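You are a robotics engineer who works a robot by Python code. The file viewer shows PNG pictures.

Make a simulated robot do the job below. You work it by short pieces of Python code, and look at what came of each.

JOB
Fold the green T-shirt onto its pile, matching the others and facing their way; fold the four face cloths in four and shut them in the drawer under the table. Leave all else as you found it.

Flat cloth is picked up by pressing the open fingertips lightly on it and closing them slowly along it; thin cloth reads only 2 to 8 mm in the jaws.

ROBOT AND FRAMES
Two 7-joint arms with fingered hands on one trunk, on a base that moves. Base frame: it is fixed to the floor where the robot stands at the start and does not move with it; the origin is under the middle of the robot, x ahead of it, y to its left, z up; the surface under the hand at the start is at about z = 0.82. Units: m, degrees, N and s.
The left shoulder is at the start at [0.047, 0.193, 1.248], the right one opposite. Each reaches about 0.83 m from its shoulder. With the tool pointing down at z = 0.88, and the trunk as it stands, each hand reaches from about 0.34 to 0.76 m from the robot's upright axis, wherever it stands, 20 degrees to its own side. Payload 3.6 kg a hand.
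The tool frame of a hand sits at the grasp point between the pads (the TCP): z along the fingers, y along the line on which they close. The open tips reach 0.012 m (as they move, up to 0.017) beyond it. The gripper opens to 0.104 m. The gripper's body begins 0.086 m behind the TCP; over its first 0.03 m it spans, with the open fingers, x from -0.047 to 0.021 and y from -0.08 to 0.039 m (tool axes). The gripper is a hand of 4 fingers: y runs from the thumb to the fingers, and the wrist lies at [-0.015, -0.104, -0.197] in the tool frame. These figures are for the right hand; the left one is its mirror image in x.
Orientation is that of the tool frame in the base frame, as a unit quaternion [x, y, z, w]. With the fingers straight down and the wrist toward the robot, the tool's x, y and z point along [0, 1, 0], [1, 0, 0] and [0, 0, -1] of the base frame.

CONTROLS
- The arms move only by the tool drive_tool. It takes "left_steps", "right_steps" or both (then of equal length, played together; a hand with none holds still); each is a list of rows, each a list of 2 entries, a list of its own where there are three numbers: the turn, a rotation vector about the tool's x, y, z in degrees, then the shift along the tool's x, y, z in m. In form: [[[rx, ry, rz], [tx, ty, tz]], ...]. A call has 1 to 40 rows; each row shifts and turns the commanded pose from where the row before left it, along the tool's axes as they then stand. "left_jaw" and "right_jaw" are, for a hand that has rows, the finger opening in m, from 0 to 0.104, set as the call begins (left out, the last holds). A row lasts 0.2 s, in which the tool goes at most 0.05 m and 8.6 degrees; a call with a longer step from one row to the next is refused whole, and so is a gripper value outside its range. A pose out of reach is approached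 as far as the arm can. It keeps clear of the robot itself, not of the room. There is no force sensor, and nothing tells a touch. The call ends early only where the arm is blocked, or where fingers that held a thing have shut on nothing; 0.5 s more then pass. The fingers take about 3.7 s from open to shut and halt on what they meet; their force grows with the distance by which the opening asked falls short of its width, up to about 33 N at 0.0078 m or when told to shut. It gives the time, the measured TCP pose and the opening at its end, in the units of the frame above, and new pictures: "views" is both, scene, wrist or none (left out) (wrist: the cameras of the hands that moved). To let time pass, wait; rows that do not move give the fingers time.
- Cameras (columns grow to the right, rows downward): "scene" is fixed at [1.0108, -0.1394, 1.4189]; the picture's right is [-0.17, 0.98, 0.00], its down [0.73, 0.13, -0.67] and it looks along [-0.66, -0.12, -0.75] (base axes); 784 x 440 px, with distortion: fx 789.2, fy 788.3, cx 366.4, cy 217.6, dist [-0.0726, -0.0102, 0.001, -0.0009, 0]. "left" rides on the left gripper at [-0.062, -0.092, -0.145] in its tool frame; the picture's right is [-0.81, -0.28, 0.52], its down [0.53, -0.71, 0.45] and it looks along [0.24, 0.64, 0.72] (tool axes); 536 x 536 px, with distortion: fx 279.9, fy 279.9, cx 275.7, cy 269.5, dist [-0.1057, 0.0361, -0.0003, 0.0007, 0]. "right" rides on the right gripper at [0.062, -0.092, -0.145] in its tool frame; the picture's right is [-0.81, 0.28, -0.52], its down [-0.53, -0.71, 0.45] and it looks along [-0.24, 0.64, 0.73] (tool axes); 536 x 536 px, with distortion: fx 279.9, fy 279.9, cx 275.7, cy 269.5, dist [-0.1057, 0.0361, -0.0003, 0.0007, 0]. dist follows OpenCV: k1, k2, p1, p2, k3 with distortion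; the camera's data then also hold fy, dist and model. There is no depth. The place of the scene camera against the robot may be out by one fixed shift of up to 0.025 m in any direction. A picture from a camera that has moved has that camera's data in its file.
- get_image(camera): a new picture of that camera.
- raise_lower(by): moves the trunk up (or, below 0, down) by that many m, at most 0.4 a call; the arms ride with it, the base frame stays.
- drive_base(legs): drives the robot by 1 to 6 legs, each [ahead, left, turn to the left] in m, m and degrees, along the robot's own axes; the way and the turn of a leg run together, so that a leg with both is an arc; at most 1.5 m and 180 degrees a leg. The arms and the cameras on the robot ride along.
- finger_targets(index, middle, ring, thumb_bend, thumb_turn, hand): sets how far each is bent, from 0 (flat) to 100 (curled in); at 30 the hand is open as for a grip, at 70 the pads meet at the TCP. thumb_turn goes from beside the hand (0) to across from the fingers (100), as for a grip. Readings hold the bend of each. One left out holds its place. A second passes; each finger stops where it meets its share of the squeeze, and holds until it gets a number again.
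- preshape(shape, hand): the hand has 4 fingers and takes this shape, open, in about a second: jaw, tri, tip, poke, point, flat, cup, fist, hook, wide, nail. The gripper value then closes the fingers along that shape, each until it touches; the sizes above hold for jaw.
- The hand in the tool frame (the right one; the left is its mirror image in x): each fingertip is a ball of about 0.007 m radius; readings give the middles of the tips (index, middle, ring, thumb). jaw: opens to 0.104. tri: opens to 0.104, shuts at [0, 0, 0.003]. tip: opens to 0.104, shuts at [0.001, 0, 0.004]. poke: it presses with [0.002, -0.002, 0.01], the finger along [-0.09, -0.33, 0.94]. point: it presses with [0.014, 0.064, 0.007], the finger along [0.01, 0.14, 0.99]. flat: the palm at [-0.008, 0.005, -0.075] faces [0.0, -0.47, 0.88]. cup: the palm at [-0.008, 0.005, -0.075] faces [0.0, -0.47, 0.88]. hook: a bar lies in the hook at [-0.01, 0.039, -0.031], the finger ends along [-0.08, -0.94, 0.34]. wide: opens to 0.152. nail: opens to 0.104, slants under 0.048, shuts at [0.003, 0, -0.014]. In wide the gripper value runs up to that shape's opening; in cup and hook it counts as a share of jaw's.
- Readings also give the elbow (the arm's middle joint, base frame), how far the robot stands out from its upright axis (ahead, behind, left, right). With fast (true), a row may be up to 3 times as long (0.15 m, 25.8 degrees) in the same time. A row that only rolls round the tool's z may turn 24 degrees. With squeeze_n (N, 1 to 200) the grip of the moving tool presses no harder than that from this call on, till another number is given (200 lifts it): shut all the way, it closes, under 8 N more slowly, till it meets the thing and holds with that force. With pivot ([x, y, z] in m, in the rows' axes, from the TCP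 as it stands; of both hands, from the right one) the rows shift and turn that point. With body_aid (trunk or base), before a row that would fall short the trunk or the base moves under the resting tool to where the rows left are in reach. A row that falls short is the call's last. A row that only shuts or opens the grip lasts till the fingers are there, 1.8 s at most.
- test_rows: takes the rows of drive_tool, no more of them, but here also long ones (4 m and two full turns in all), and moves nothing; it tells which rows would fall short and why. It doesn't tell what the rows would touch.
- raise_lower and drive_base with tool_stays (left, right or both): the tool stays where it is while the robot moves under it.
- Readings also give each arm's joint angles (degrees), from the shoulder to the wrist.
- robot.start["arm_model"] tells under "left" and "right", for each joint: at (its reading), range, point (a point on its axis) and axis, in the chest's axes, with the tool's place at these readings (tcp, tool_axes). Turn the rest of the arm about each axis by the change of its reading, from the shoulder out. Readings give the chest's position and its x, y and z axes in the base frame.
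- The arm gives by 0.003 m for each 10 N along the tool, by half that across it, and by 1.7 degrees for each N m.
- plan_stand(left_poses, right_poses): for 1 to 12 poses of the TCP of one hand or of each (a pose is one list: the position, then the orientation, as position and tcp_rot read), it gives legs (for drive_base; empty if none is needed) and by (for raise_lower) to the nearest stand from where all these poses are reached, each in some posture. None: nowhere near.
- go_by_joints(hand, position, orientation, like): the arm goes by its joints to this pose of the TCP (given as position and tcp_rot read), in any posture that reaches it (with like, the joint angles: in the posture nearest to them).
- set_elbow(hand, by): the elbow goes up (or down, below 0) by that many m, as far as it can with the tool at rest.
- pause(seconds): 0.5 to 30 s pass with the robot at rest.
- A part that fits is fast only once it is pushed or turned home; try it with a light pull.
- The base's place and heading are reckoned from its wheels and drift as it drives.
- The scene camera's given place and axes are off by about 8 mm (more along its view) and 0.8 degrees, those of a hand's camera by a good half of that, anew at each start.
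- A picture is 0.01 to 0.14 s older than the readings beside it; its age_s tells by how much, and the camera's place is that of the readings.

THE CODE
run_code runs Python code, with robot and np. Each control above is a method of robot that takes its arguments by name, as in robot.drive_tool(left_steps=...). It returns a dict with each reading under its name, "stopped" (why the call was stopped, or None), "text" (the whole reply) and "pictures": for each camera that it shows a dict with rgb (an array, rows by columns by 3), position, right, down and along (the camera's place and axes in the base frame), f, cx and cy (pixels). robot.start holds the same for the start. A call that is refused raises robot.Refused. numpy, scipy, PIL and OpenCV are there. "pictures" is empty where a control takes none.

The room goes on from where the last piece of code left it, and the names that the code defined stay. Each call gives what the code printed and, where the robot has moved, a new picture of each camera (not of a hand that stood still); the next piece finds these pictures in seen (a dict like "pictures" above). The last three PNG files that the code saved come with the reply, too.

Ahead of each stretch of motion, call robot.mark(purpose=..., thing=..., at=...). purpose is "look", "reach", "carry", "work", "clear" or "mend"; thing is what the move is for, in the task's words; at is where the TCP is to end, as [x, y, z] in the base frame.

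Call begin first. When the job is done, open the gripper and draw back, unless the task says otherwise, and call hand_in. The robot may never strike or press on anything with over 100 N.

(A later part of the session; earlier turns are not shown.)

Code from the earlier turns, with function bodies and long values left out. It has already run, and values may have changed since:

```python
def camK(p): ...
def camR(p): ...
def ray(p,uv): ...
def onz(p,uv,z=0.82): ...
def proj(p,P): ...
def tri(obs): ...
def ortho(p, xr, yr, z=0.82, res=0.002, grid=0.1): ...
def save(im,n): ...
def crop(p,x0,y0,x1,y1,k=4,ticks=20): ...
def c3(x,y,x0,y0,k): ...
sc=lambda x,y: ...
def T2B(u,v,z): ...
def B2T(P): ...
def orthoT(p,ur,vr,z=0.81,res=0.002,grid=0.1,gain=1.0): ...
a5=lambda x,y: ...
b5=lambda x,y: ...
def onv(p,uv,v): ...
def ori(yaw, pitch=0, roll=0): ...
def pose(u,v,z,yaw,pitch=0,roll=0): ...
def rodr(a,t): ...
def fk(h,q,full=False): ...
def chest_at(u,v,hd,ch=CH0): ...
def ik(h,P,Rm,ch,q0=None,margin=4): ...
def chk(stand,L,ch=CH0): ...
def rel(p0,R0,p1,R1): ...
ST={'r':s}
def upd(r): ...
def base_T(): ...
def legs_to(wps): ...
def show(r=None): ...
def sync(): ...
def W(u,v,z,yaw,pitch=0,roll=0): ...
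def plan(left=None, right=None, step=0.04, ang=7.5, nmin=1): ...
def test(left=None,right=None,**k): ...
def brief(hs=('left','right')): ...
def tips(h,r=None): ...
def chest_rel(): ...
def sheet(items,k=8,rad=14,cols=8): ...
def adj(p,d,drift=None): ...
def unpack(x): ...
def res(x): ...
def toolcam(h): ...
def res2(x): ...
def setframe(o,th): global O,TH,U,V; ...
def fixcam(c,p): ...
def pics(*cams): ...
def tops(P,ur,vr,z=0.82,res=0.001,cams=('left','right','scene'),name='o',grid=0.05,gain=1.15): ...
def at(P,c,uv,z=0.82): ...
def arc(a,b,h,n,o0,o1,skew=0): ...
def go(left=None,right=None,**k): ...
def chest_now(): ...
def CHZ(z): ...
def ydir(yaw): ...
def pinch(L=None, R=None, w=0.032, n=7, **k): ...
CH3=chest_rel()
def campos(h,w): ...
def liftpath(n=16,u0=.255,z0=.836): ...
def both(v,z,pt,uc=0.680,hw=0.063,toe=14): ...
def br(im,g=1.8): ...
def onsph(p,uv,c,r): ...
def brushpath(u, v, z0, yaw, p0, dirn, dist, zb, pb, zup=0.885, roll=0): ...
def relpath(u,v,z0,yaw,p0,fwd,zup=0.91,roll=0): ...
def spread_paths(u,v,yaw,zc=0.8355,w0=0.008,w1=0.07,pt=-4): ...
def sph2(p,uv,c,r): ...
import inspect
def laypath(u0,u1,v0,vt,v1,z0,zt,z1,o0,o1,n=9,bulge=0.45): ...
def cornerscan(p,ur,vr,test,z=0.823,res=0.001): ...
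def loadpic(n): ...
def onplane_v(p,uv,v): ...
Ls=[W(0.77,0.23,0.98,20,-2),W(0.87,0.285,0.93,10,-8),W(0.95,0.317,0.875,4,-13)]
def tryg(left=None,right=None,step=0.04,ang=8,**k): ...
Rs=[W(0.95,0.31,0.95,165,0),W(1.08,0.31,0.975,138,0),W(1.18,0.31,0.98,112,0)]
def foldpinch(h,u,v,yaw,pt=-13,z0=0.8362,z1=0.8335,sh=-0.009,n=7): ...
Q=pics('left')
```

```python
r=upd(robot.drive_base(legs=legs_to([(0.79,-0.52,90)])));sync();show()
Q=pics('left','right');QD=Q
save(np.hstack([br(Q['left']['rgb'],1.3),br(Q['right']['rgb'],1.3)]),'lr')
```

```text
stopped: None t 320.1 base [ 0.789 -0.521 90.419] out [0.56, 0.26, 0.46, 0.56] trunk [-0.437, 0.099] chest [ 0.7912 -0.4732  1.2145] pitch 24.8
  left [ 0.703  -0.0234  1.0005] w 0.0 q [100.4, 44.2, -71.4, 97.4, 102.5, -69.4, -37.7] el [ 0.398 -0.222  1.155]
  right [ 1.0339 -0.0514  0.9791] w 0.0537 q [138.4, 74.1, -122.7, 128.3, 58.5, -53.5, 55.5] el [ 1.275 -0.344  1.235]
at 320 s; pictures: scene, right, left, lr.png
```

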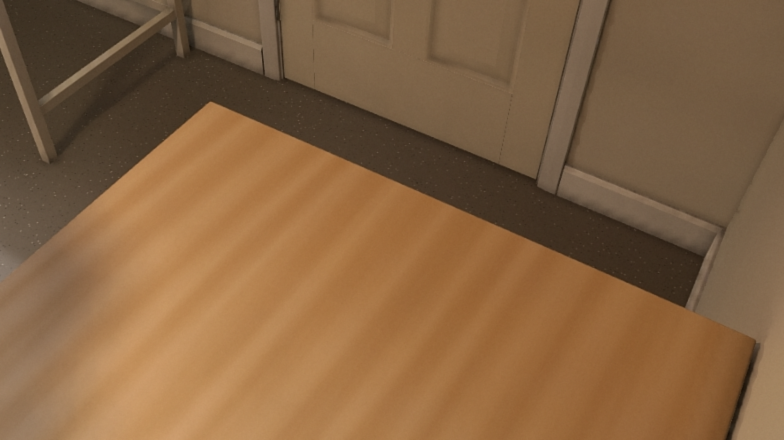

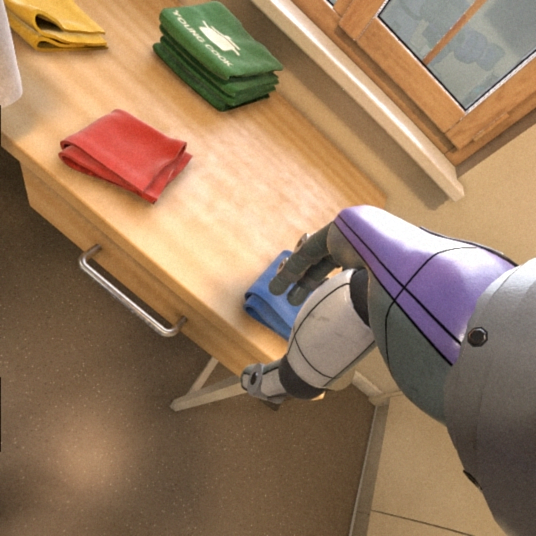

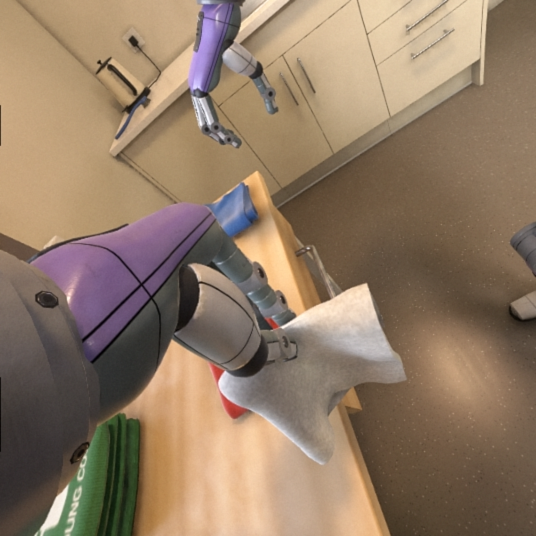

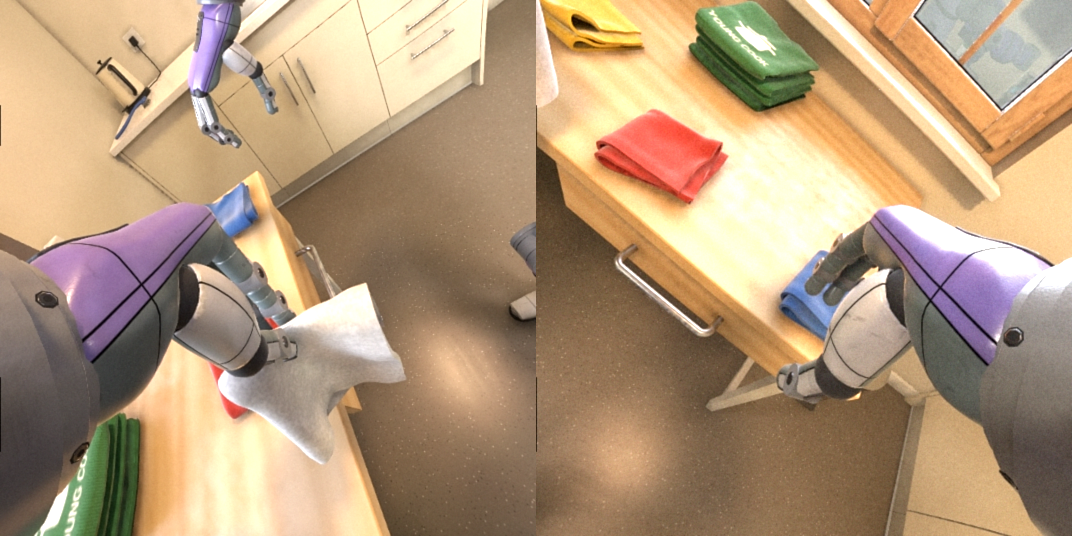

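```python
save(np.hstack([br(crop(Q['right'],0,140,280,400,k=3),1.3),br(crop(Q['left'],230,160,400,420,k=3),1.3)]),'z')
X,e=tri([(Q['right'],(169,332)),(Q['left'],(311,248))]);print('hR',B2T(X),e)
X,e=tri([(Q['right'],(183,319)),(Q['left'],(298,253))]);print('hR root',B2T(X),e)
X,e=tri([(Q['right'],(30,205)),(Q['left'],(361,408))]);print('front bottom left',B2T(X),e)
print('hL',at(Q,'right',(83,262),0.733),at(Q,'right',(98,247),0.733))
print('table edge',at(Q,'right',(0,131),0.817),at(Q,'right',(200,315),0.817),at(Q,'left',(388,535),0.817),at(Q,'left',(258,171),0.817))
c=chest_at(*base_T(),CH3);q0=np.array(ST['r']['right_joint angles'])
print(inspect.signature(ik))
q1,e,ea=ik('right',T2B(0.915,-0.10,0.79),ori(90,45),c);print(np.round(q1),e,ea)
for t in np.linspace(0,1,7):
    f=fk('right',q0+(q1-q0)*t,True);print(np.round(B2T(c[0]+c[1]@f[0]),2),np.round(B2T(c[0]+c[1]@f[2][3]),2))
```

```text
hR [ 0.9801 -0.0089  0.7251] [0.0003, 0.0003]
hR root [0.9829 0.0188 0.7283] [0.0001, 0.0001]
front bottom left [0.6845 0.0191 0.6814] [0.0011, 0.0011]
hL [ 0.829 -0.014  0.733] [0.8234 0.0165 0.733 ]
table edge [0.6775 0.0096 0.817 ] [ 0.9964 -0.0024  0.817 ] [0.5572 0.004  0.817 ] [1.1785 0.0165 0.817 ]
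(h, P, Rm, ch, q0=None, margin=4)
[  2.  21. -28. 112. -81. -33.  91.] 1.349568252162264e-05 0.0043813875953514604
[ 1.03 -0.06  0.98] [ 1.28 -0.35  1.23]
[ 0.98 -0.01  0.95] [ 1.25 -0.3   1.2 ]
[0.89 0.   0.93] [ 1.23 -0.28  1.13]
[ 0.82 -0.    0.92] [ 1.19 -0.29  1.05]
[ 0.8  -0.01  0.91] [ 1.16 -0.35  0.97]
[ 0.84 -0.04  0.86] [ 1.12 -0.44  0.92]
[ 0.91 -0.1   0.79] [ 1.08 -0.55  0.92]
at 320 s; pictures: z.png
```

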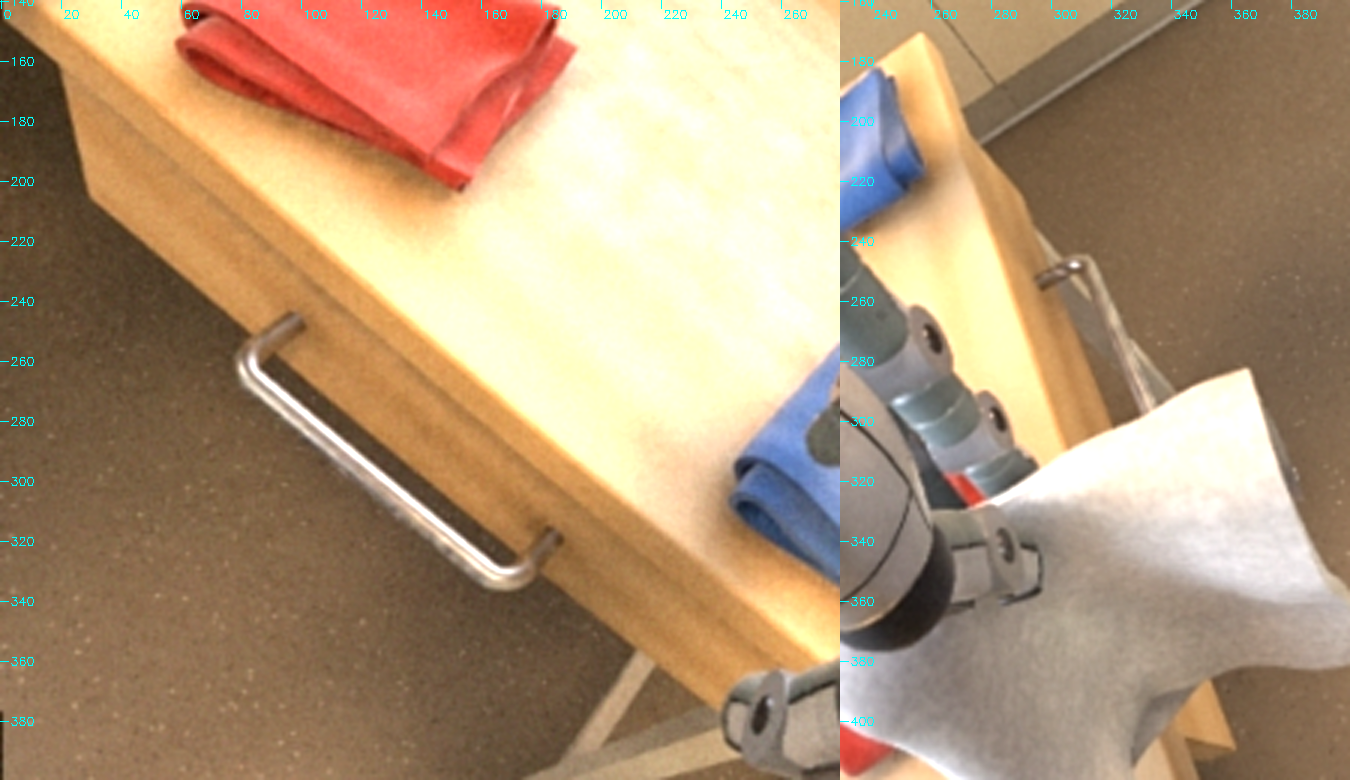

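```python
for seed in ([20,20,-10,110,0,-20,0],[30,40,-50,120,30,-30,30],[50,50,-70,120,50,-30,30]):
    q1,e,ea=ik('right',T2B(0.92,-0.085,0.79),ori(90,50),c,q0=np.array(seed,float));print(np.round(q1),round(e,4))
    print([np.round(B2T(c[0]+c[1]@fk('right',q0+(q1-q0)*t,True)[0]),2).tolist() for t in np.linspace(0,1,7)])
Rs=[W(0.98,-0.09,0.89,100,25),W(0.92,-0.075,0.775,90,52),W(0.915,-0.008,0.7236,90,55),W(0.915,-0.2,0.7236,90,55)]
test(right=Rs,step=0.04,ang=8)
```

```text
[ -3.  -7.  -3. 107.  -2.   8.  -6.] 0.0
[[1.03, -0.06, 0.98], [0.91, -0.03, 0.96], [0.77, -0.04, 0.97], [0.68, -0.05, 1.0], [0.68, -0.03, 1.02], [0.78, -0.0, 0.95], [0.92, -0.09, 0.79]]
[  7.  25. -32. 107. -90. -38. 105.] 0.0
[[1.03, -0.06, 0.98], [0.99, -0.0, 0.96], [0.92, 0.02, 0.93], [0.86, 0.03, 0.92], [0.84, 0.01, 0.9], [0.86, -0.02, 0.86], [0.92, -0.09, 0.79]]
[ 17.  35. -50. 107. -81. -53. 106.] 0.0
[[1.03, -0.06, 0.98], [1.02, -0.01, 0.94], [0.98, 0.01, 0.91], [0.93, 0.02, 0.88], [0.9, 0.01, 0.85], [0.9, -0.03, 0.83], [0.92, -0.09, 0.79]]
16 rows: every row is in reach
right fingertips at the last pose, as now bent (base frame): [[1.08, -0.943, 0.75], [1.096, -0.95, 0.751], [1.11, -0.957, 0.752], [1.071, -0.983, 0.694]]
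at 322 s; pictures: scene
```

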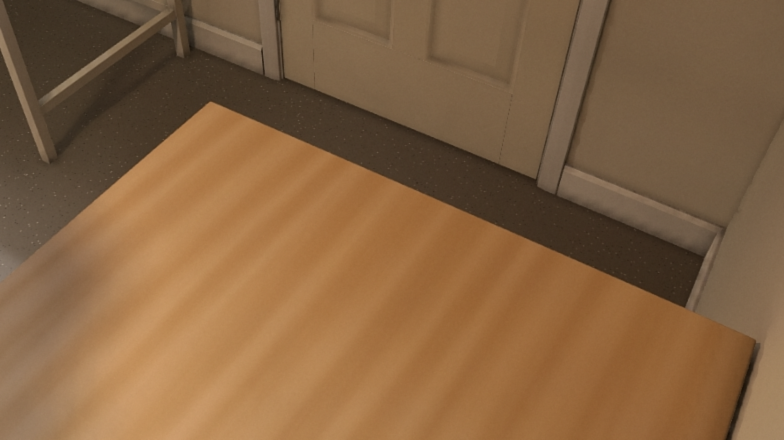

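```python
robot.mark(purpose='reach',thing='drawer handle',at=list(map(float,T2B(0.91,-0.008,0.7236))))
go(right=[W(0.98,-0.09,0.89,100,25),W(0.925,-0.085,0.79,91,50),W(0.91,-0.057,0.758,90,55)],rj=0.03,step=0.04,ang=8)
show()
Q=pics('right');Q2=Q
save(br(crop(Q['right'],100,200,440,480,k=3),1.4),'z')
```

```text
r [ 0.9098 -0.0573  0.7585] err mm [-0.2 -0.3  0.5] deg [0.1 0.1 0. ] w 0.0286 bend [58.0, 59.0, 59.0, 59.0, 100.0] tipz [0.0038, 0.0039, 0.0015, 0.0027] tipy [0.0217, 0.021, 0.0215, -0.0233] el [ 1.13 -0.28  0.99]
stopped: None t 324.6 base [ 0.789 -0.521 90.419] out [0.56, 0.26, 0.46, 0.42] trunk [-0.437, 0.099] chest [ 0.7903 -0.4742  1.2146] pitch 24.7
  left [ 0.7022 -0.0243  1.0007] w 0.0 q [100.3, 44.2, -71.4, 97.4, 102.5, -69.5, -37.7] el [ 0.397 -0.223  1.155]
  right [ 0.9098 -0.0573  0.7585] w 0.0286 q [65.6, 33.4, -116.5, 92.1, -58.1, -93.6, 129.9] el [ 1.131 -0.282  0.99 ]
at 325 s; pictures: scene, right, z.png
```

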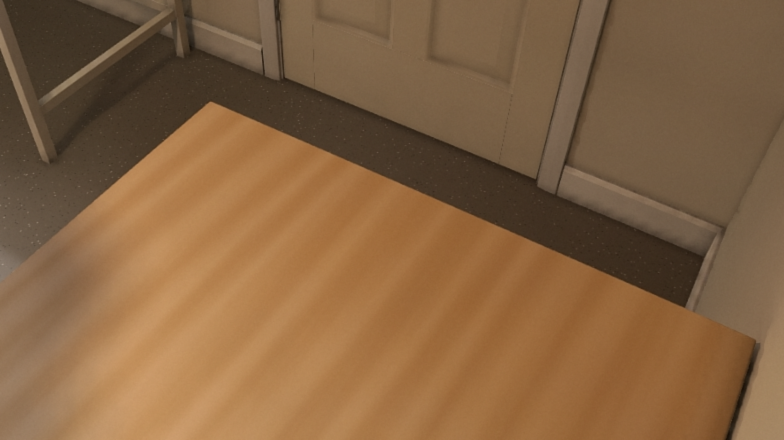

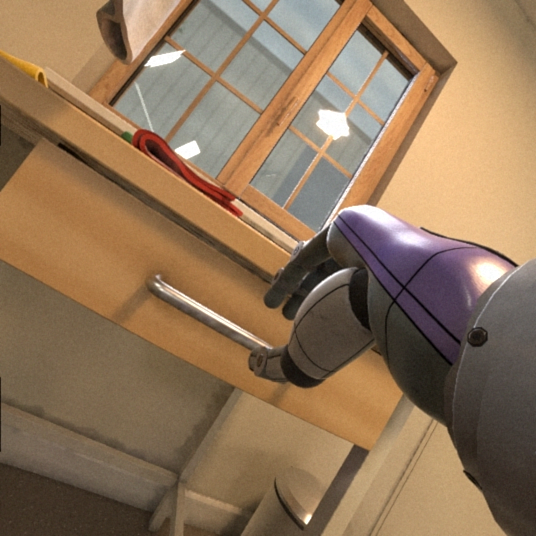

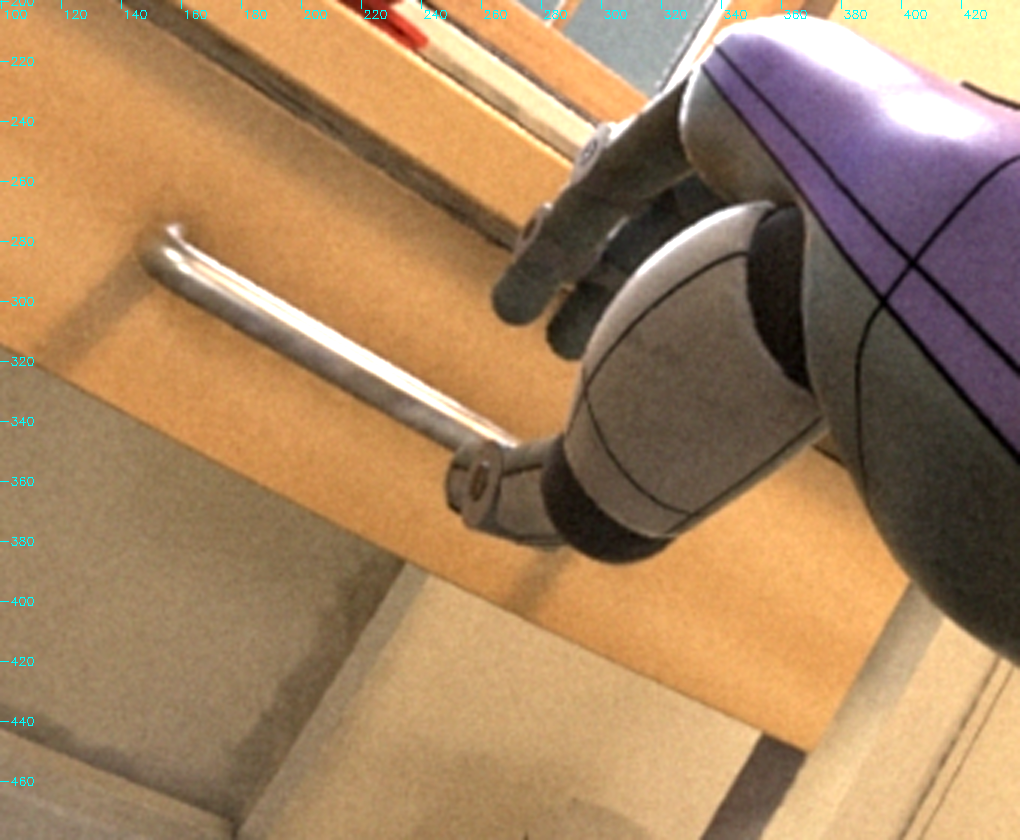

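```python
print([np.round(onplane_v(Q['right'],uv,-0.013),4) for uv in ((165,292),(210,318),(255,343))])
X,e=tri([(Q['right'],(154,285)),(QD['right'],(83,262))]);print('hL',B2T(X),e)
print('front',[np.round(onplane_v(Q['right'],uv,0.019),3) for uv in ((42,140),(368,450),(0,258),(240,385))])
print('table edge',[np.round(onplane_v(Q['right'],uv,0.008),3) for uv in ((150,200),(250,265),(200,195))])
print([np.round(at(QD,'right',uv,0.727),4) for uv in ((95,274),(125,299),(155,324))])
```

```text
[array([ 0.8385, -0.013 ,  0.7323]), array([ 0.8778, -0.013 ,  0.7325]), array([ 0.9198, -0.013 ,  0.7329])]
hL [ 0.829  -0.0139  0.7327] [0.0001, 0.0001]
front [array([0.69 , 0.019, 0.78 ]), array([1.109, 0.019, 0.684]), array([0.716, 0.019, 0.684]), array([0.939, 0.019, 0.687])]
table edge [array([0.787, 0.008, 0.786]), array([0.885, 0.008, 0.786]), array([0.818, 0.008, 0.812])]
[array([ 0.8503, -0.0136,  0.727 ]), array([ 0.9039, -0.0131,  0.727 ]), array([ 0.9581, -0.0131,  0.727 ])]
at 325 s; pictures: none, as the robot has not moved
```

```python
go(right=[W(0.903,-0.028,0.7417,90,55),W(0.902,-0.0105,0.7295,90,55)],step=0.02)
go(right=[W(0.902,-0.0105,0.7295,90,55)],rj=0)
Q=pics('right')
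save(br(crop(Q['right'],160,240,360,420,k=4),1.4),'z')
```

```text
r [ 0.9019 -0.01    0.7297] err mm [-0.1  0.5  0.2] deg [0.1 0.1 0. ] w 0.0286 bend [58.0, 59.0, 59.0, 59.0, 100.0] tipz [0.0038, 0.0039, 0.0015, 0.0027] tipy [0.0217, 0.021, 0.0215, -0.0233] el [ 1.1  -0.27  0.98]
r [ 0.9011 -0.0079  0.7279] err mm [-0.9  2.6 -1.6] deg [ 0.4  0.1 -0.1] w 0.0 bend [69.0, 71.0, 68.0, 71.0, 100.0] tipz [0.0039, 0.0026, 0.0001, 0.002] tipy [0.0081, 0.0052, 0.0102, -0.0047] el [ 1.1  -0.27  0.98]
at 328 s; pictures: scene, right, z.png
```

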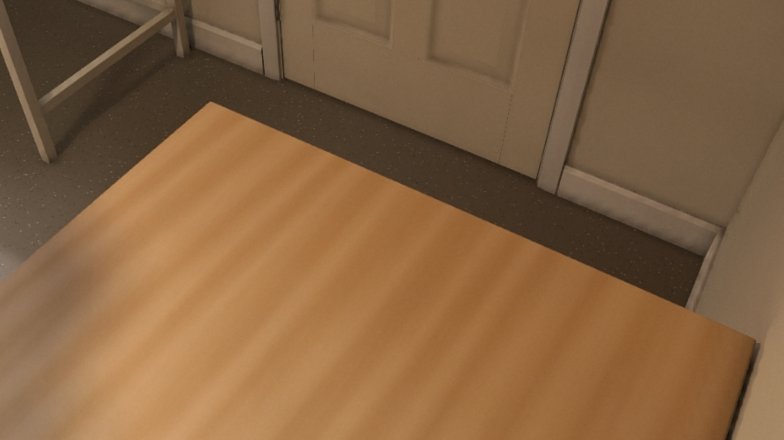

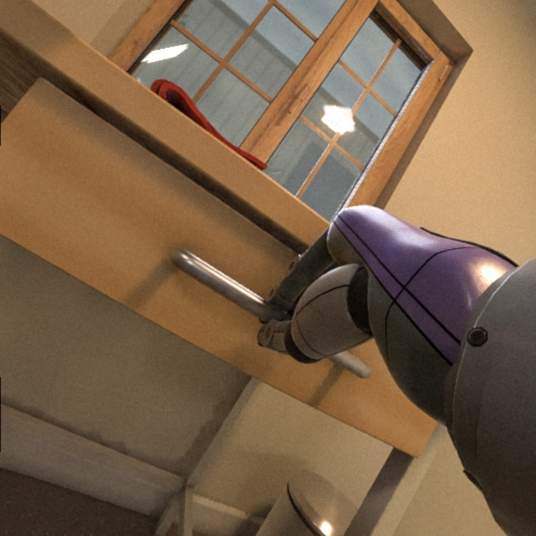

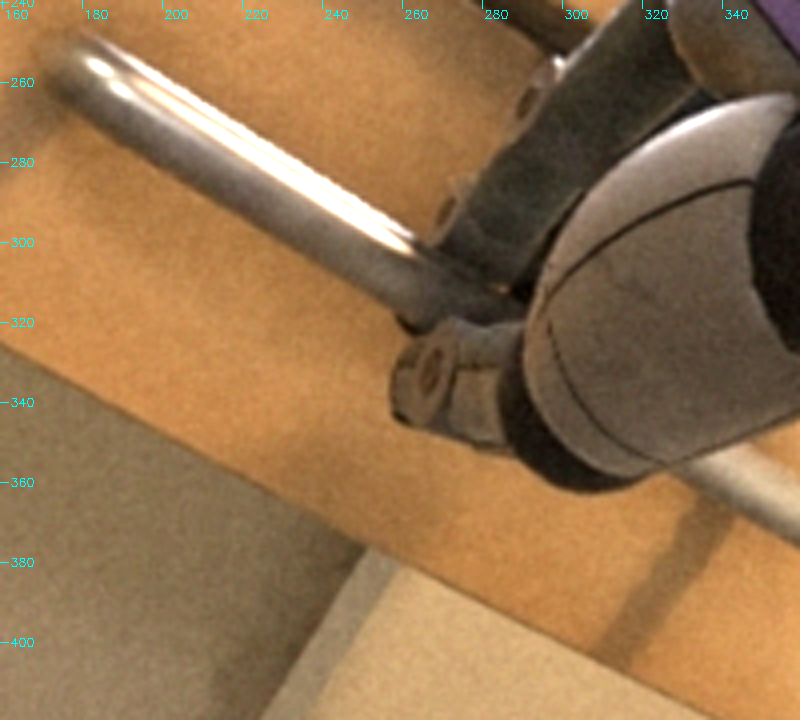

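```python
robot.mark(purpose='work',thing='drawer',at=list(map(float,T2B(0.902,-0.25,0.7285))))
go(right=[W(0.9015,v,0.7285,90,55) for v in (-0.013,-0.02,-0.028,-0.038,-0.05)],step=0.02)
Q=pics('right','left')
print(onplane_v(Q['right'],(178,257),-0.056))
```

```text
r [ 0.9029 -0.0451  0.7261] err mm [ 1.4  4.9 -2.4] deg [ 0.2  0.1 -0.1] w 0.0 bend [70.0, 71.0, 69.0, 72.0, 100.0] tipz [0.005, 0.0012, -0.0001, 0.0015] tipy [0.0064, 0.004, 0.0101, -0.0025] el [ 1.11 -0.29  0.97]
[ 0.8292 -0.056   0.729 ]
at 329 s; pictures: scene, right
```

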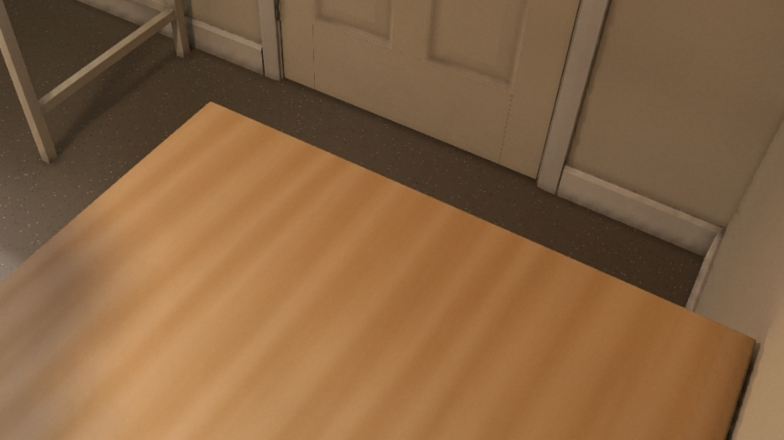

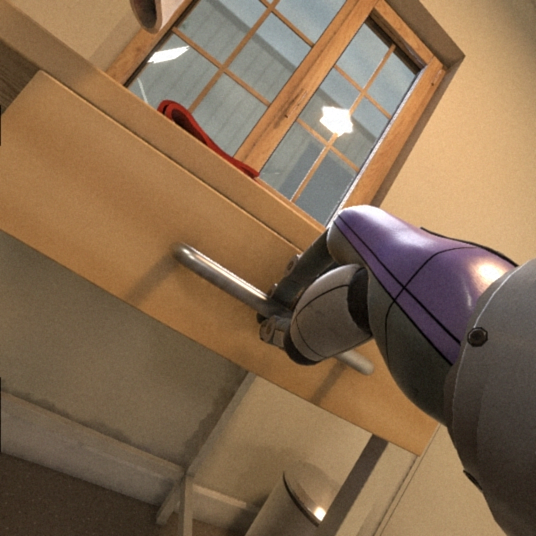

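```python
Rs=[W(0.9035,-0.12,0.727,90,52),W(0.905,-0.215,0.727,90,45)]
tryg(right=Rs,step=0.022)
show()
Q=pics('left','right')
save(np.hstack([br(Q['left']['rgb'],1.3),br(Q['right']['rgb'],1.3)]),'lr')
```

```text
r [ 0.9047 -0.2097  0.7251] err mm [-0.3  5.3 -1.9] deg [-0.2 -0.  -0.1] w 0.0 bend [70.0, 71.0, 70.0, 72.0, 100.0] tipz [0.005, 0.0031, -0.0009, 0.0009] tipy [0.0064, 0.0023, 0.0099, -0.0018] el [ 1.15 -0.37  0.96]
stopped: None t 333.7 base [ 0.789 -0.521 90.419] out [0.56, 0.26, 0.46, 0.44] trunk [-0.437, 0.099] chest [ 0.7901 -0.4731  1.215 ] pitch 24.8
  left [ 0.7021 -0.0231  1.0002] w 0.0 q [100.3, 44.2, -71.4, 97.3, 102.5, -69.4, -37.8] el [ 0.397 -0.223  1.155]
  right [ 0.9047 -0.2097  0.7251] w 0.0 q [45.5, 37.7, -112.1, 102.3, -68.6, -98.3, 121.3] el [ 1.151 -0.369  0.957]
at 334 s; pictures: scene, right, lr.png
```

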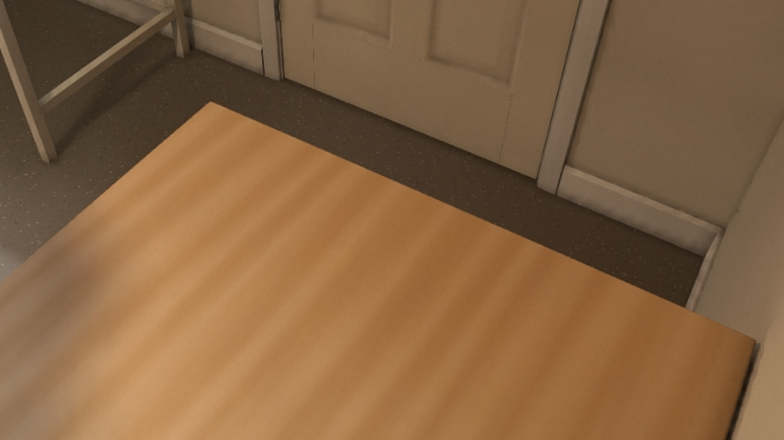

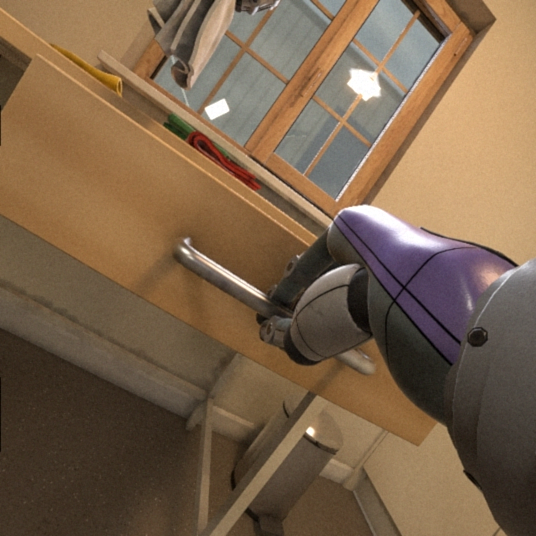

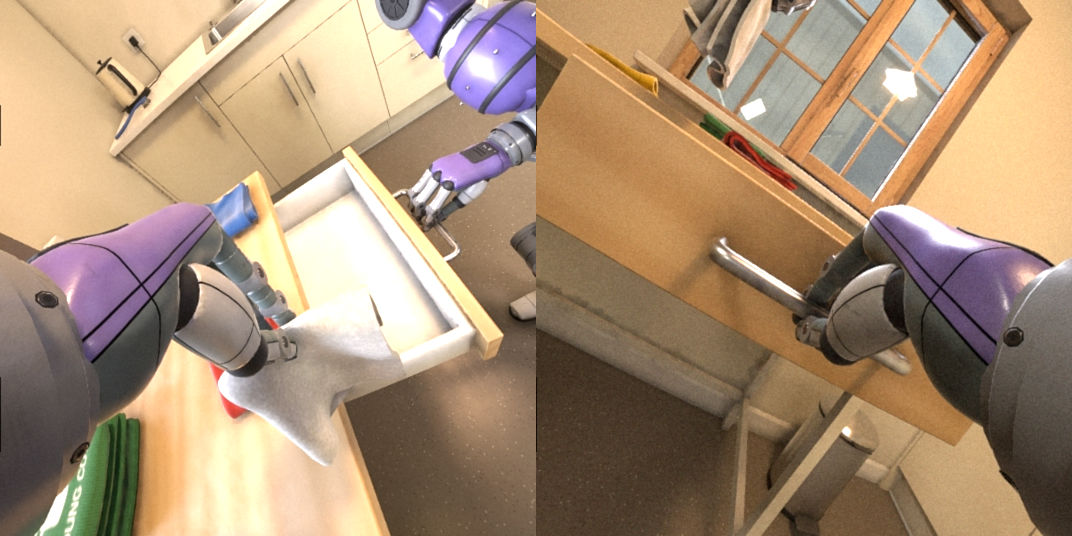

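```python
save(br(crop(Q['left'],250,130,536,420,k=4),1.1),'z')
p=Q['left']
print('front top corners',at(Q,'left',(343,150),0.78),at(Q,'left',(349,146),0.78),at(Q,'left',(503,337),0.78),at(Q,'left',(488,344),0.78))
for z in (0.75,0.76,0.77): print(z,'inner top',at(Q,'left',(343,165),z),at(Q,'left',(459,326),z),'outer',at(Q,'left',(476,333),z))
for z in (0.69,0.70,0.71): print(z,'floor',at(Q,'left',(353,190),z))
```

```text
front top corners [ 1.1197 -0.1604  0.78  ] [ 1.1202 -0.1745  0.78  ] [ 0.684  -0.1805  0.78  ] [ 0.6833 -0.1638  0.78  ]
0.75 inner top [ 1.1159 -0.147   0.75  ] [ 0.7216 -0.1533  0.75  ] outer [ 0.7057 -0.1654  0.75  ]
0.76 inner top [ 1.1033 -0.1457  0.76  ] [ 0.7189 -0.1519  0.76  ] outer [ 0.7034 -0.1636  0.76  ]
0.77 inner top [ 1.0907 -0.1443  0.77  ] [ 0.7162 -0.1504  0.77  ] outer [ 0.7011 -0.1618  0.77  ]
0.69 floor [ 1.0969 -0.141   0.69  ]
0.7 floor [ 1.0863 -0.14    0.7   ]
0.71 floor [ 1.0758 -0.139   0.71  ]
at 334 s; pictures: z.png
```

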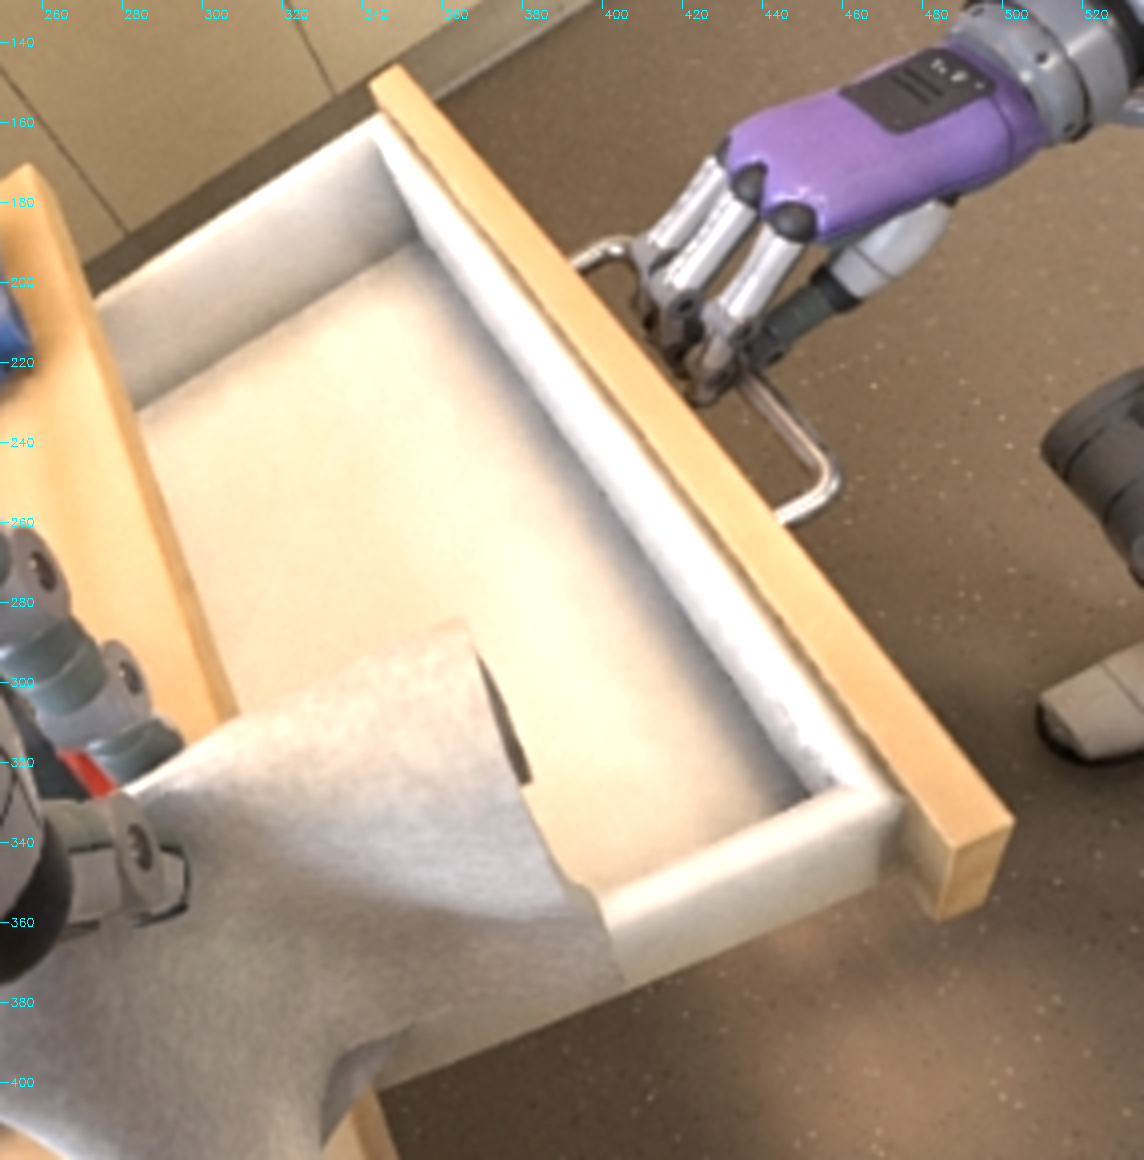

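```python
for v,p_ in ((-0.26,40),(-0.29,30),(-0.32,20),(-0.32,45),(-0.32,0)):
    rows,_=plan(None,[W(0.907,v,0.727,90,p_)],step=0.02,ang=6);print(v,p_,robot.test_rows(right_steps=rows['right'])['text'].split('\n')[0][:250])
```

```text
-0.26 40 every row is in reach
-0.29 30 every row is in reach
-0.32 20 every row is in reach
-0.32 45 every row is in reach
-0.32 0 every row is in reach
at 336 s; pictures: scene
```

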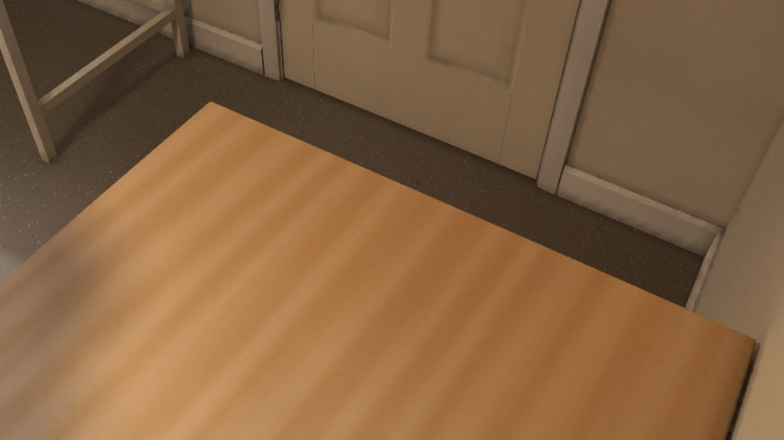

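```python
robot.mark(purpose='work',thing='drawer',at=list(map(float,T2B(0.907,-0.33,0.727))))
v=-0.215
while v>-0.33:
    v-=0.017
    go(right=[W(0.905+(-0.215-v)*0.02,v,0.727,90,45+(v+0.215)*60)],step=0.02,quiet=True)
    p=B2T(ST['r']['right_position']);print(round(v,3),np.round(p,4),ST['r']['right_bend'],ST['r']['stopped'])
    if p[1]-v>0.009 or ST['r']['stopped']: break
Q=pics('left','right')
save(np.hstack([br(Q['left']['rgb'],1.2),br(Q['right']['rgb'],1.3)]),'lr')
```

```text
-0.232 [ 0.9049 -0.2277  0.725 ] [70.0, 71.0, 70.0, 73.0, 100.0] None
-0.249 [ 0.9051 -0.2443  0.7249] [70.0, 71.0, 70.0, 73.0, 100.0] None
-0.266 [ 0.9054 -0.262   0.7249] [70.0, 71.0, 70.0, 73.0, 100.0] None
-0.283 [ 0.9055 -0.2789  0.7247] [70.0, 71.0, 70.0, 73.0, 100.0] None
-0.3 [ 0.9058 -0.2953  0.7246] [70.0, 71.0, 70.0, 73.0, 100.0] None
-0.317 [ 0.906  -0.3126  0.7246] [71.0, 71.0, 70.0, 73.0, 100.0] None
-0.334 [ 0.9061 -0.3289  0.7247] [70.0, 71.0, 70.0, 73.0, 100.0] None
at 340 s; pictures: scene, right, lr.png
```

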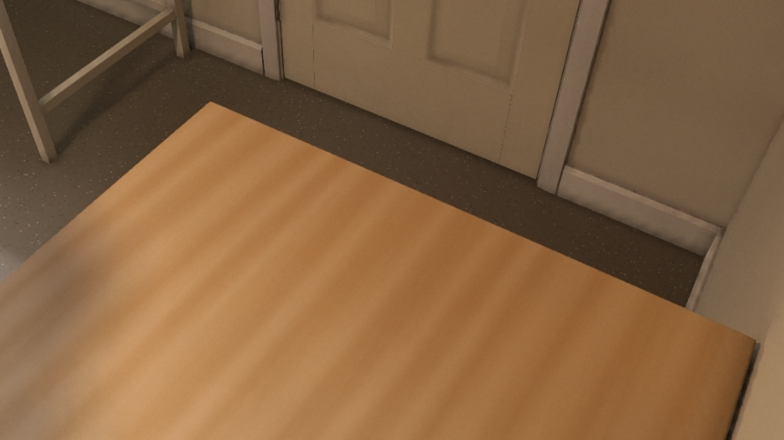

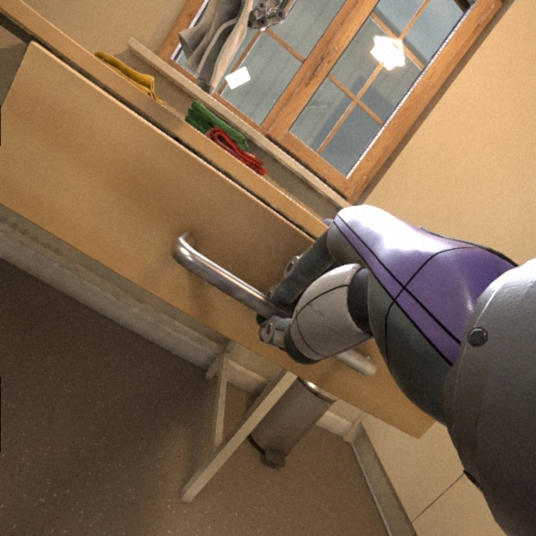

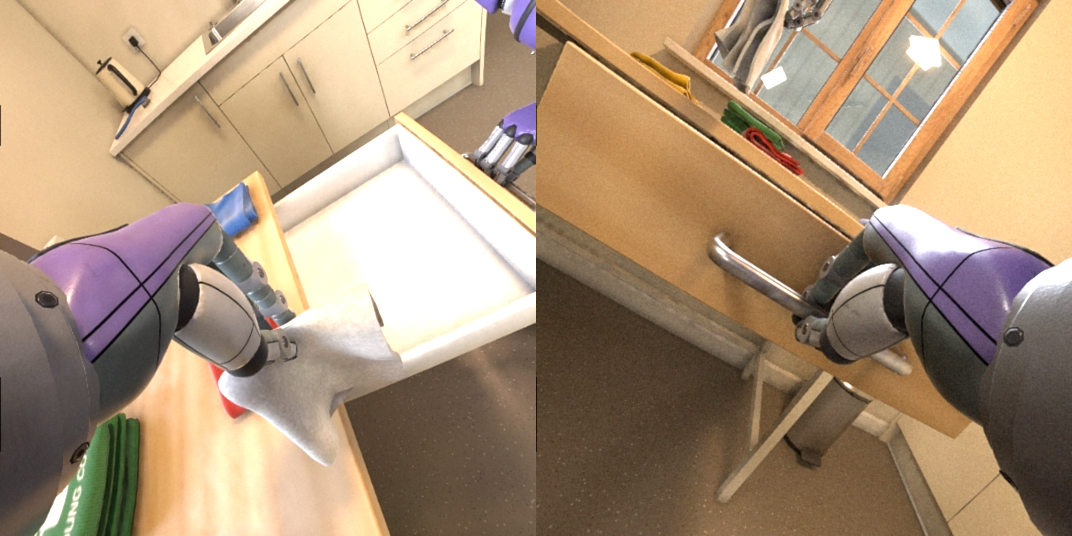

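```python
robot.mark(purpose='clear',thing='drawer handle',at=list(map(float,T2B(0.91,-0.35,0.76))))
Rs=[W(0.9065,-0.331,0.7255,90,38)]*4+[W(0.9065,-0.339,0.7355,90,38),W(0.908,-0.351,0.755,90,36)]
ok=tryg(right=Rs,rj=0.023,step=0.025)
Rs=[W(0.93,-0.345,0.81,98,25),W(0.99,-0.26,0.88,125,8),W(1.04,-0.14,0.92,155,-3),W(1.05,-0.06,0.93,172,-8)]
Ls=[W(0.71,-0.03,1.0,15,-3),W(0.745,-0.06,0.985,10,-12),W(0.78,-0.08,0.96,4,-22),W(0.795,-0.085,0.93,1,-30)]
robot.mark(purpose='carry',thing='white face cloth (folded)',at=list(map(float,T2B(0.845,-0.062,0.725))))
if ok and tryg(Ls,Rs,rj=0.03,step=0.045):
    show();Q=pics('left','right')
    save(np.hstack([br(Q['left']['rgb'],1.0),br(Q['right']['rgb'],1.0)]),'lr')
```

```text
right hand would fall short: row 5, 6 (row 5: the arm would meet the robot's body; short by 0.004 m and 0.0 degrees; no clear posture reaches the last pose from here; it does with the base 0.071 m ahead and 0.071 to the left; it does with the tool turned by [4.0, 11.0, 9.0] degrees about the base axes; with body_aid the robot looks for a place from which the rows are in reach)
right fingertips at
at 340 s; pictures: scene
```

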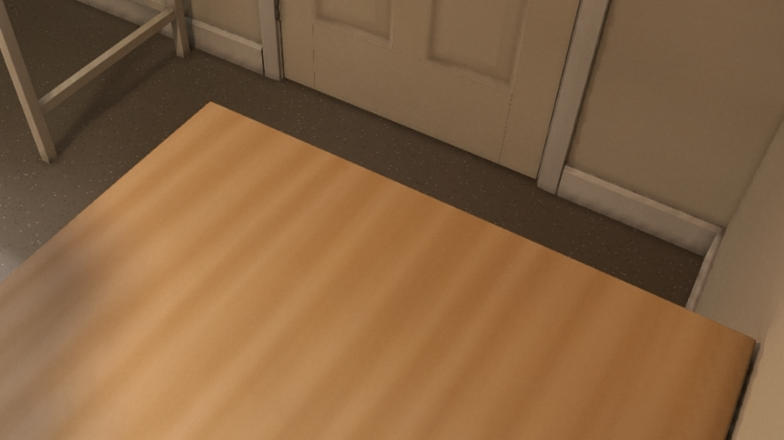

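```python
robot.mark(purpose='clear',thing='drawer handle',at=list(map(float,T2B(0.95,-0.35,0.76))))
Rs0=[W(0.9065,-0.331,0.7255,90,38)]*3+[W(0.913,-0.331,0.7255,91,37),W(0.926,-0.333,0.728,94,35),W(0.938,-0.341,0.740,99,32),W(0.95,-0.35,0.76,104,28)]
Rs=[W(0.975,-0.345,0.81,114,20),W(1.01,-0.26,0.88,135,8),W(1.04,-0.14,0.92,158,-3),W(1.05,-0.06,0.93,172,-8)]
rows,_=plan(None,Rs0+Rs,step=0.04,ang=8);t=robot.test_rows(right_steps=rows['right'])['text'];print(t[:300])
if 'every row' in t:
    go(right=Rs0,rj=0.023,step=0.03)
    robot.mark(purpose='carry',thing='white face cloth (folded)',at=list(map(float,T2B(0.845,-0.062,0.725))))
    if tryg(Ls,Rs,rj=0.03,step=0.045):
        show();Q=pics('left','right')
        save(np.hstack([br(Q['left']['rgb'],1.0),br(Q['right']['rgb'],1.0)]),'lr')
```

```text
right hand would fall short: row 7, 11, 12, 13, 14 (row 7: the arm would meet the robot's body; short by 0.004 m and 1.0 degrees; another posture of the arm reaches the last pose; with body_aid the robot looks for a place from which the rows are in reach)
right fingertips at the last pose, as now be
at 340 s; pictures: scene
```

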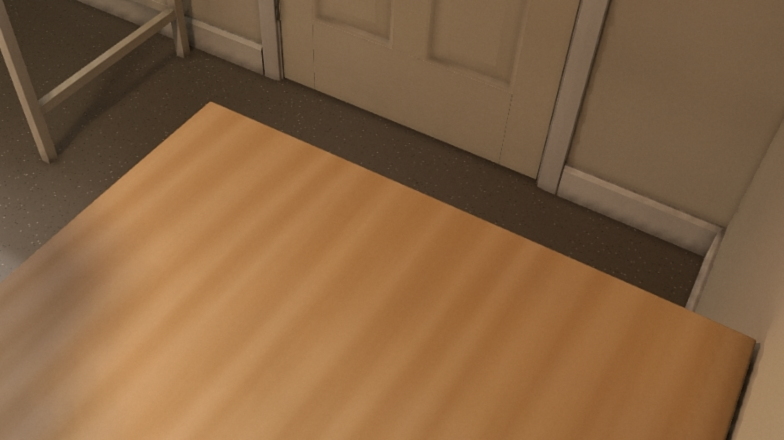

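```python
show()
def tr(L=None,R=None,**k):
    rows,_=plan(L,R,step=k.get('step',0.04),ang=k.get('ang',8));return robot.test_rows(**{h+'_steps':v for h,v in rows.items()})['text'].split('\n')[0][:260]
for rl,pt in ((15,38),(25,38),(15,25),(25,20)):
    R0=[W(0.9065,-0.331,0.7255,90,38)]*3+[W(0.913,-0.331,0.7255,90,38+(pt-38)*.2,rl*.25),W(0.924,-0.333,0.728,91,38+(pt-38)*.5,rl*.55),W(0.936,-0.340,0.740,94,38+(pt-38)*.8,rl*.8),W(0.95,-0.347,0.765,98,pt,rl)]
    R1=[W(0.975,-0.335,0.82,106,pt*.7,rl),W(1.0,-0.24,0.89,118,pt*.3,rl*.5)]
    R2=[W(1.03,-0.13,0.92,145,0,0),W(1.05,-0.06,0.93,172,-8)]
    print(rl,pt,'A',tr(R=R0),'\n   B',tr(R=R0+R1),'\n   C',tr(R=R0+R1+R2))
```

```text
stopped: None t 340.5 base [ 0.789 -0.521 90.419] out [0.56, 0.26, 0.46, 0.44] trunk [-0.437, 0.099] chest [ 0.7901 -0.4733  1.2145] pitch 24.8
  left [ 0.7021 -0.0235  1.0004] w 0.0 q [100.3, 44.2, -71.4, 97.4, 102.6, -69.5, -37.7] el [ 0.397 -0.223  1.155]
  right [ 0.9061 -0.3289  0.7247] w 0.0 q [26.3, 40.7, -106.6, 107.2, -79.7, -99.3, 116.2] el [ 1.165 -0.454  0.951]
15 38 A every row is in reach 
   B right hand would fall short: row 11, 12, 13 (row 11: joint 4 at its end (1 is at the shoulder); short by 0.007 m and 1.0 degrees; the last pose is in reach with the trunk moved by 0.05 m; with body_aid the robot looks for a place from which the rows are in rea 
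   C right hand would fall short: row 11, 12, 13 (row 11: joint 4 at its end (1 is at the shoulder); short by 0.007 m and 1.0 degrees; another posture of the arm reaches the last pose; with body_aid the robot looks for a place from which the rows are in reach)
25 38 A every row is in reach 
   B right hand would fall short: row 16 (row 16: joint 4 at its end (1 is at the shoulder); short by 0.03 m and 5.0 degrees; the last pose is in reach with the trunk moved by 0.05 m; with body_aid the robot looks for a place from which the rows are in reach) 
   C right hand would fall short: row 16 (row 16: joint 4 at its end (1 is at the shoulder); short by 0.03 m and 5.0 degrees; another posture of the arm reaches the last pose; with body_aid the robot looks for a place from which the rows are in reach)
15 25 A every row is in reach 
   B right hand would fall short: row 10, 11, 12, 13 (row 10: joint 4 at its end (1 is at the shoulder); short by 0.006 m and 1.0 degrees; the last pose is in reach with the trunk moved by 0.05 m; with body_aid the robot looks for a place from which the rows are in 
   C right hand would fall short: row 10, 11, 12, 13 (row 10: joint 4 at its end (1 is at the shoulder); short by 0.006 m and 1.0 degrees; another posture of the arm reaches the last pose; with body_aid the robot looks for a place from which the rows are in reach)
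25 20 A every row is in reach 
   B right hand would fall short: row 15, 16 (row 15: joint 4 at its end (1 is at the shoulder); short by 0.031 m and 5.0 degrees; the last pose is in reach with the trunk moved by 0.05 m; with body_aid the robot looks for a place from which the rows are in reach) 
   C right hand would fall short: row 15, 16 (row 15: joint 4 at its end (1 is at the shoulder); short by 0.031 m and 5.0 degrees; another posture of the arm reaches the last pose; with body_aid the robot looks for a place from which the rows are in reach)
at 343 s; pictures: scene
```

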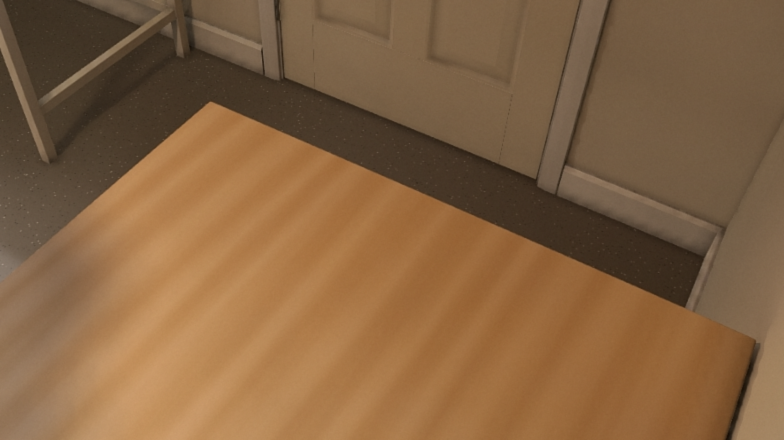

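```python
R0=[W(0.9065,-0.331,0.7255,90,38)]*3+[W(0.913,-0.331,0.7255,90,38,4),W(0.924,-0.333,0.728,91,38,8),W(0.936,-0.340,0.740,94,38,12),W(0.948,-0.347,0.765,97,38,15),W(0.965,-0.335,0.82,100,42,14),W(0.99,-0.25,0.87,106,45,10)]
tryg(right=R0,rj=0.023,step=0.035)
show()
c=chest_at(*base_T(),CH3);q0=np.array(ST['r']['right_joint angles'])
for seed in ([55,20,-15,95,45,-90,-65],[70,40,-40,100,60,-80,-50],[70,45,-60,100,70,-70,-30]):
    q1,e,ea=ik('right',T2B(1.05,-0.04,0.93),ori(172,-8),c,q0=np.array(seed,float));print(np.round(q1),round(e,4))
    print([np.round(B2T(c[0]+c[1]@fk('right',q0+(q1-q0)*t,True)[0]),2).tolist() for t in np.linspace(0,1,7)])
print(tr(R=[W(1.03,-0.13,0.92,135,20,0),W(1.05,-0.04,0.93,172,-8)]))
```

```text
r [ 0.9886 -0.2501  0.8708] err mm [-1.4 -0.1  0.8] deg [-0.   0.2  0.1] w 0.0257 bend [61.0, 61.0, 61.0, 60.0, 100.0] tipz [0.004, 0.0037, -0.0011, 0.0031] tipy [0.0185, 0.0183, 0.0194, -0.0195] el [ 1.29 -0.44  1.15]
stopped: None t 348.0 base [ 0.789 -0.521 90.419] out [0.56, 0.26, 0.46, 0.57] trunk [-0.437, 0.099] chest [ 0.7902 -0.4744  1.2153] pitch 24.7
  left [ 0.7022 -0.0242  1.0007] w 0.0 q [100.2, 44.2, -71.5, 97.3, 102.5, -69.4, -37.8] el [ 0.397 -0.223  1.155]
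  right [ 0.9886 -0.2501  0.8708] w 0.0257 q [47.2, 83.6, -110.4, 132.3, -97.1, -67.7, 139.5] el [ 1.289 -0.437  1.146]
[  58.   33.   -6.   94.   67. -111.  -59.] 0.0
[[0.99, -0.26, 0.87], [1.07, -0.13, 0.86], [1.15, -0.05, 0.87], [1.19, -0.03, 0.87], [1.18, -0.04, 0.87], [1.12, -0.04, 0.88], [1.05, -0.04, 0.93]]
[ 66.  50. -30.  94.  86. -92. -54.] 0.0
[[0.99, -0.26, 0.87], [1.09, -0.15, 0.84], [1.17, -0.09, 0.83], [1.21, -0.07, 0.82], [1.2, -0.07, 0.83], [1.13, -0.06, 0.86], [1.05, -0.04, 0.93]]
[ 76.  58. -47.  94.  94. -82. -54.] 0.0
[[0.99, -0.26, 0.87], [1.09, -0.16, 0.82], [1.18, -0.11, 0.81], [1.23, -0.09, 0.81], [1.21, -0.09, 0.81], [1.14, -0.07, 0.85], [1.05, -0.04, 0.93]]
every row is in reach
at 348 s; pictures: scene, right
```

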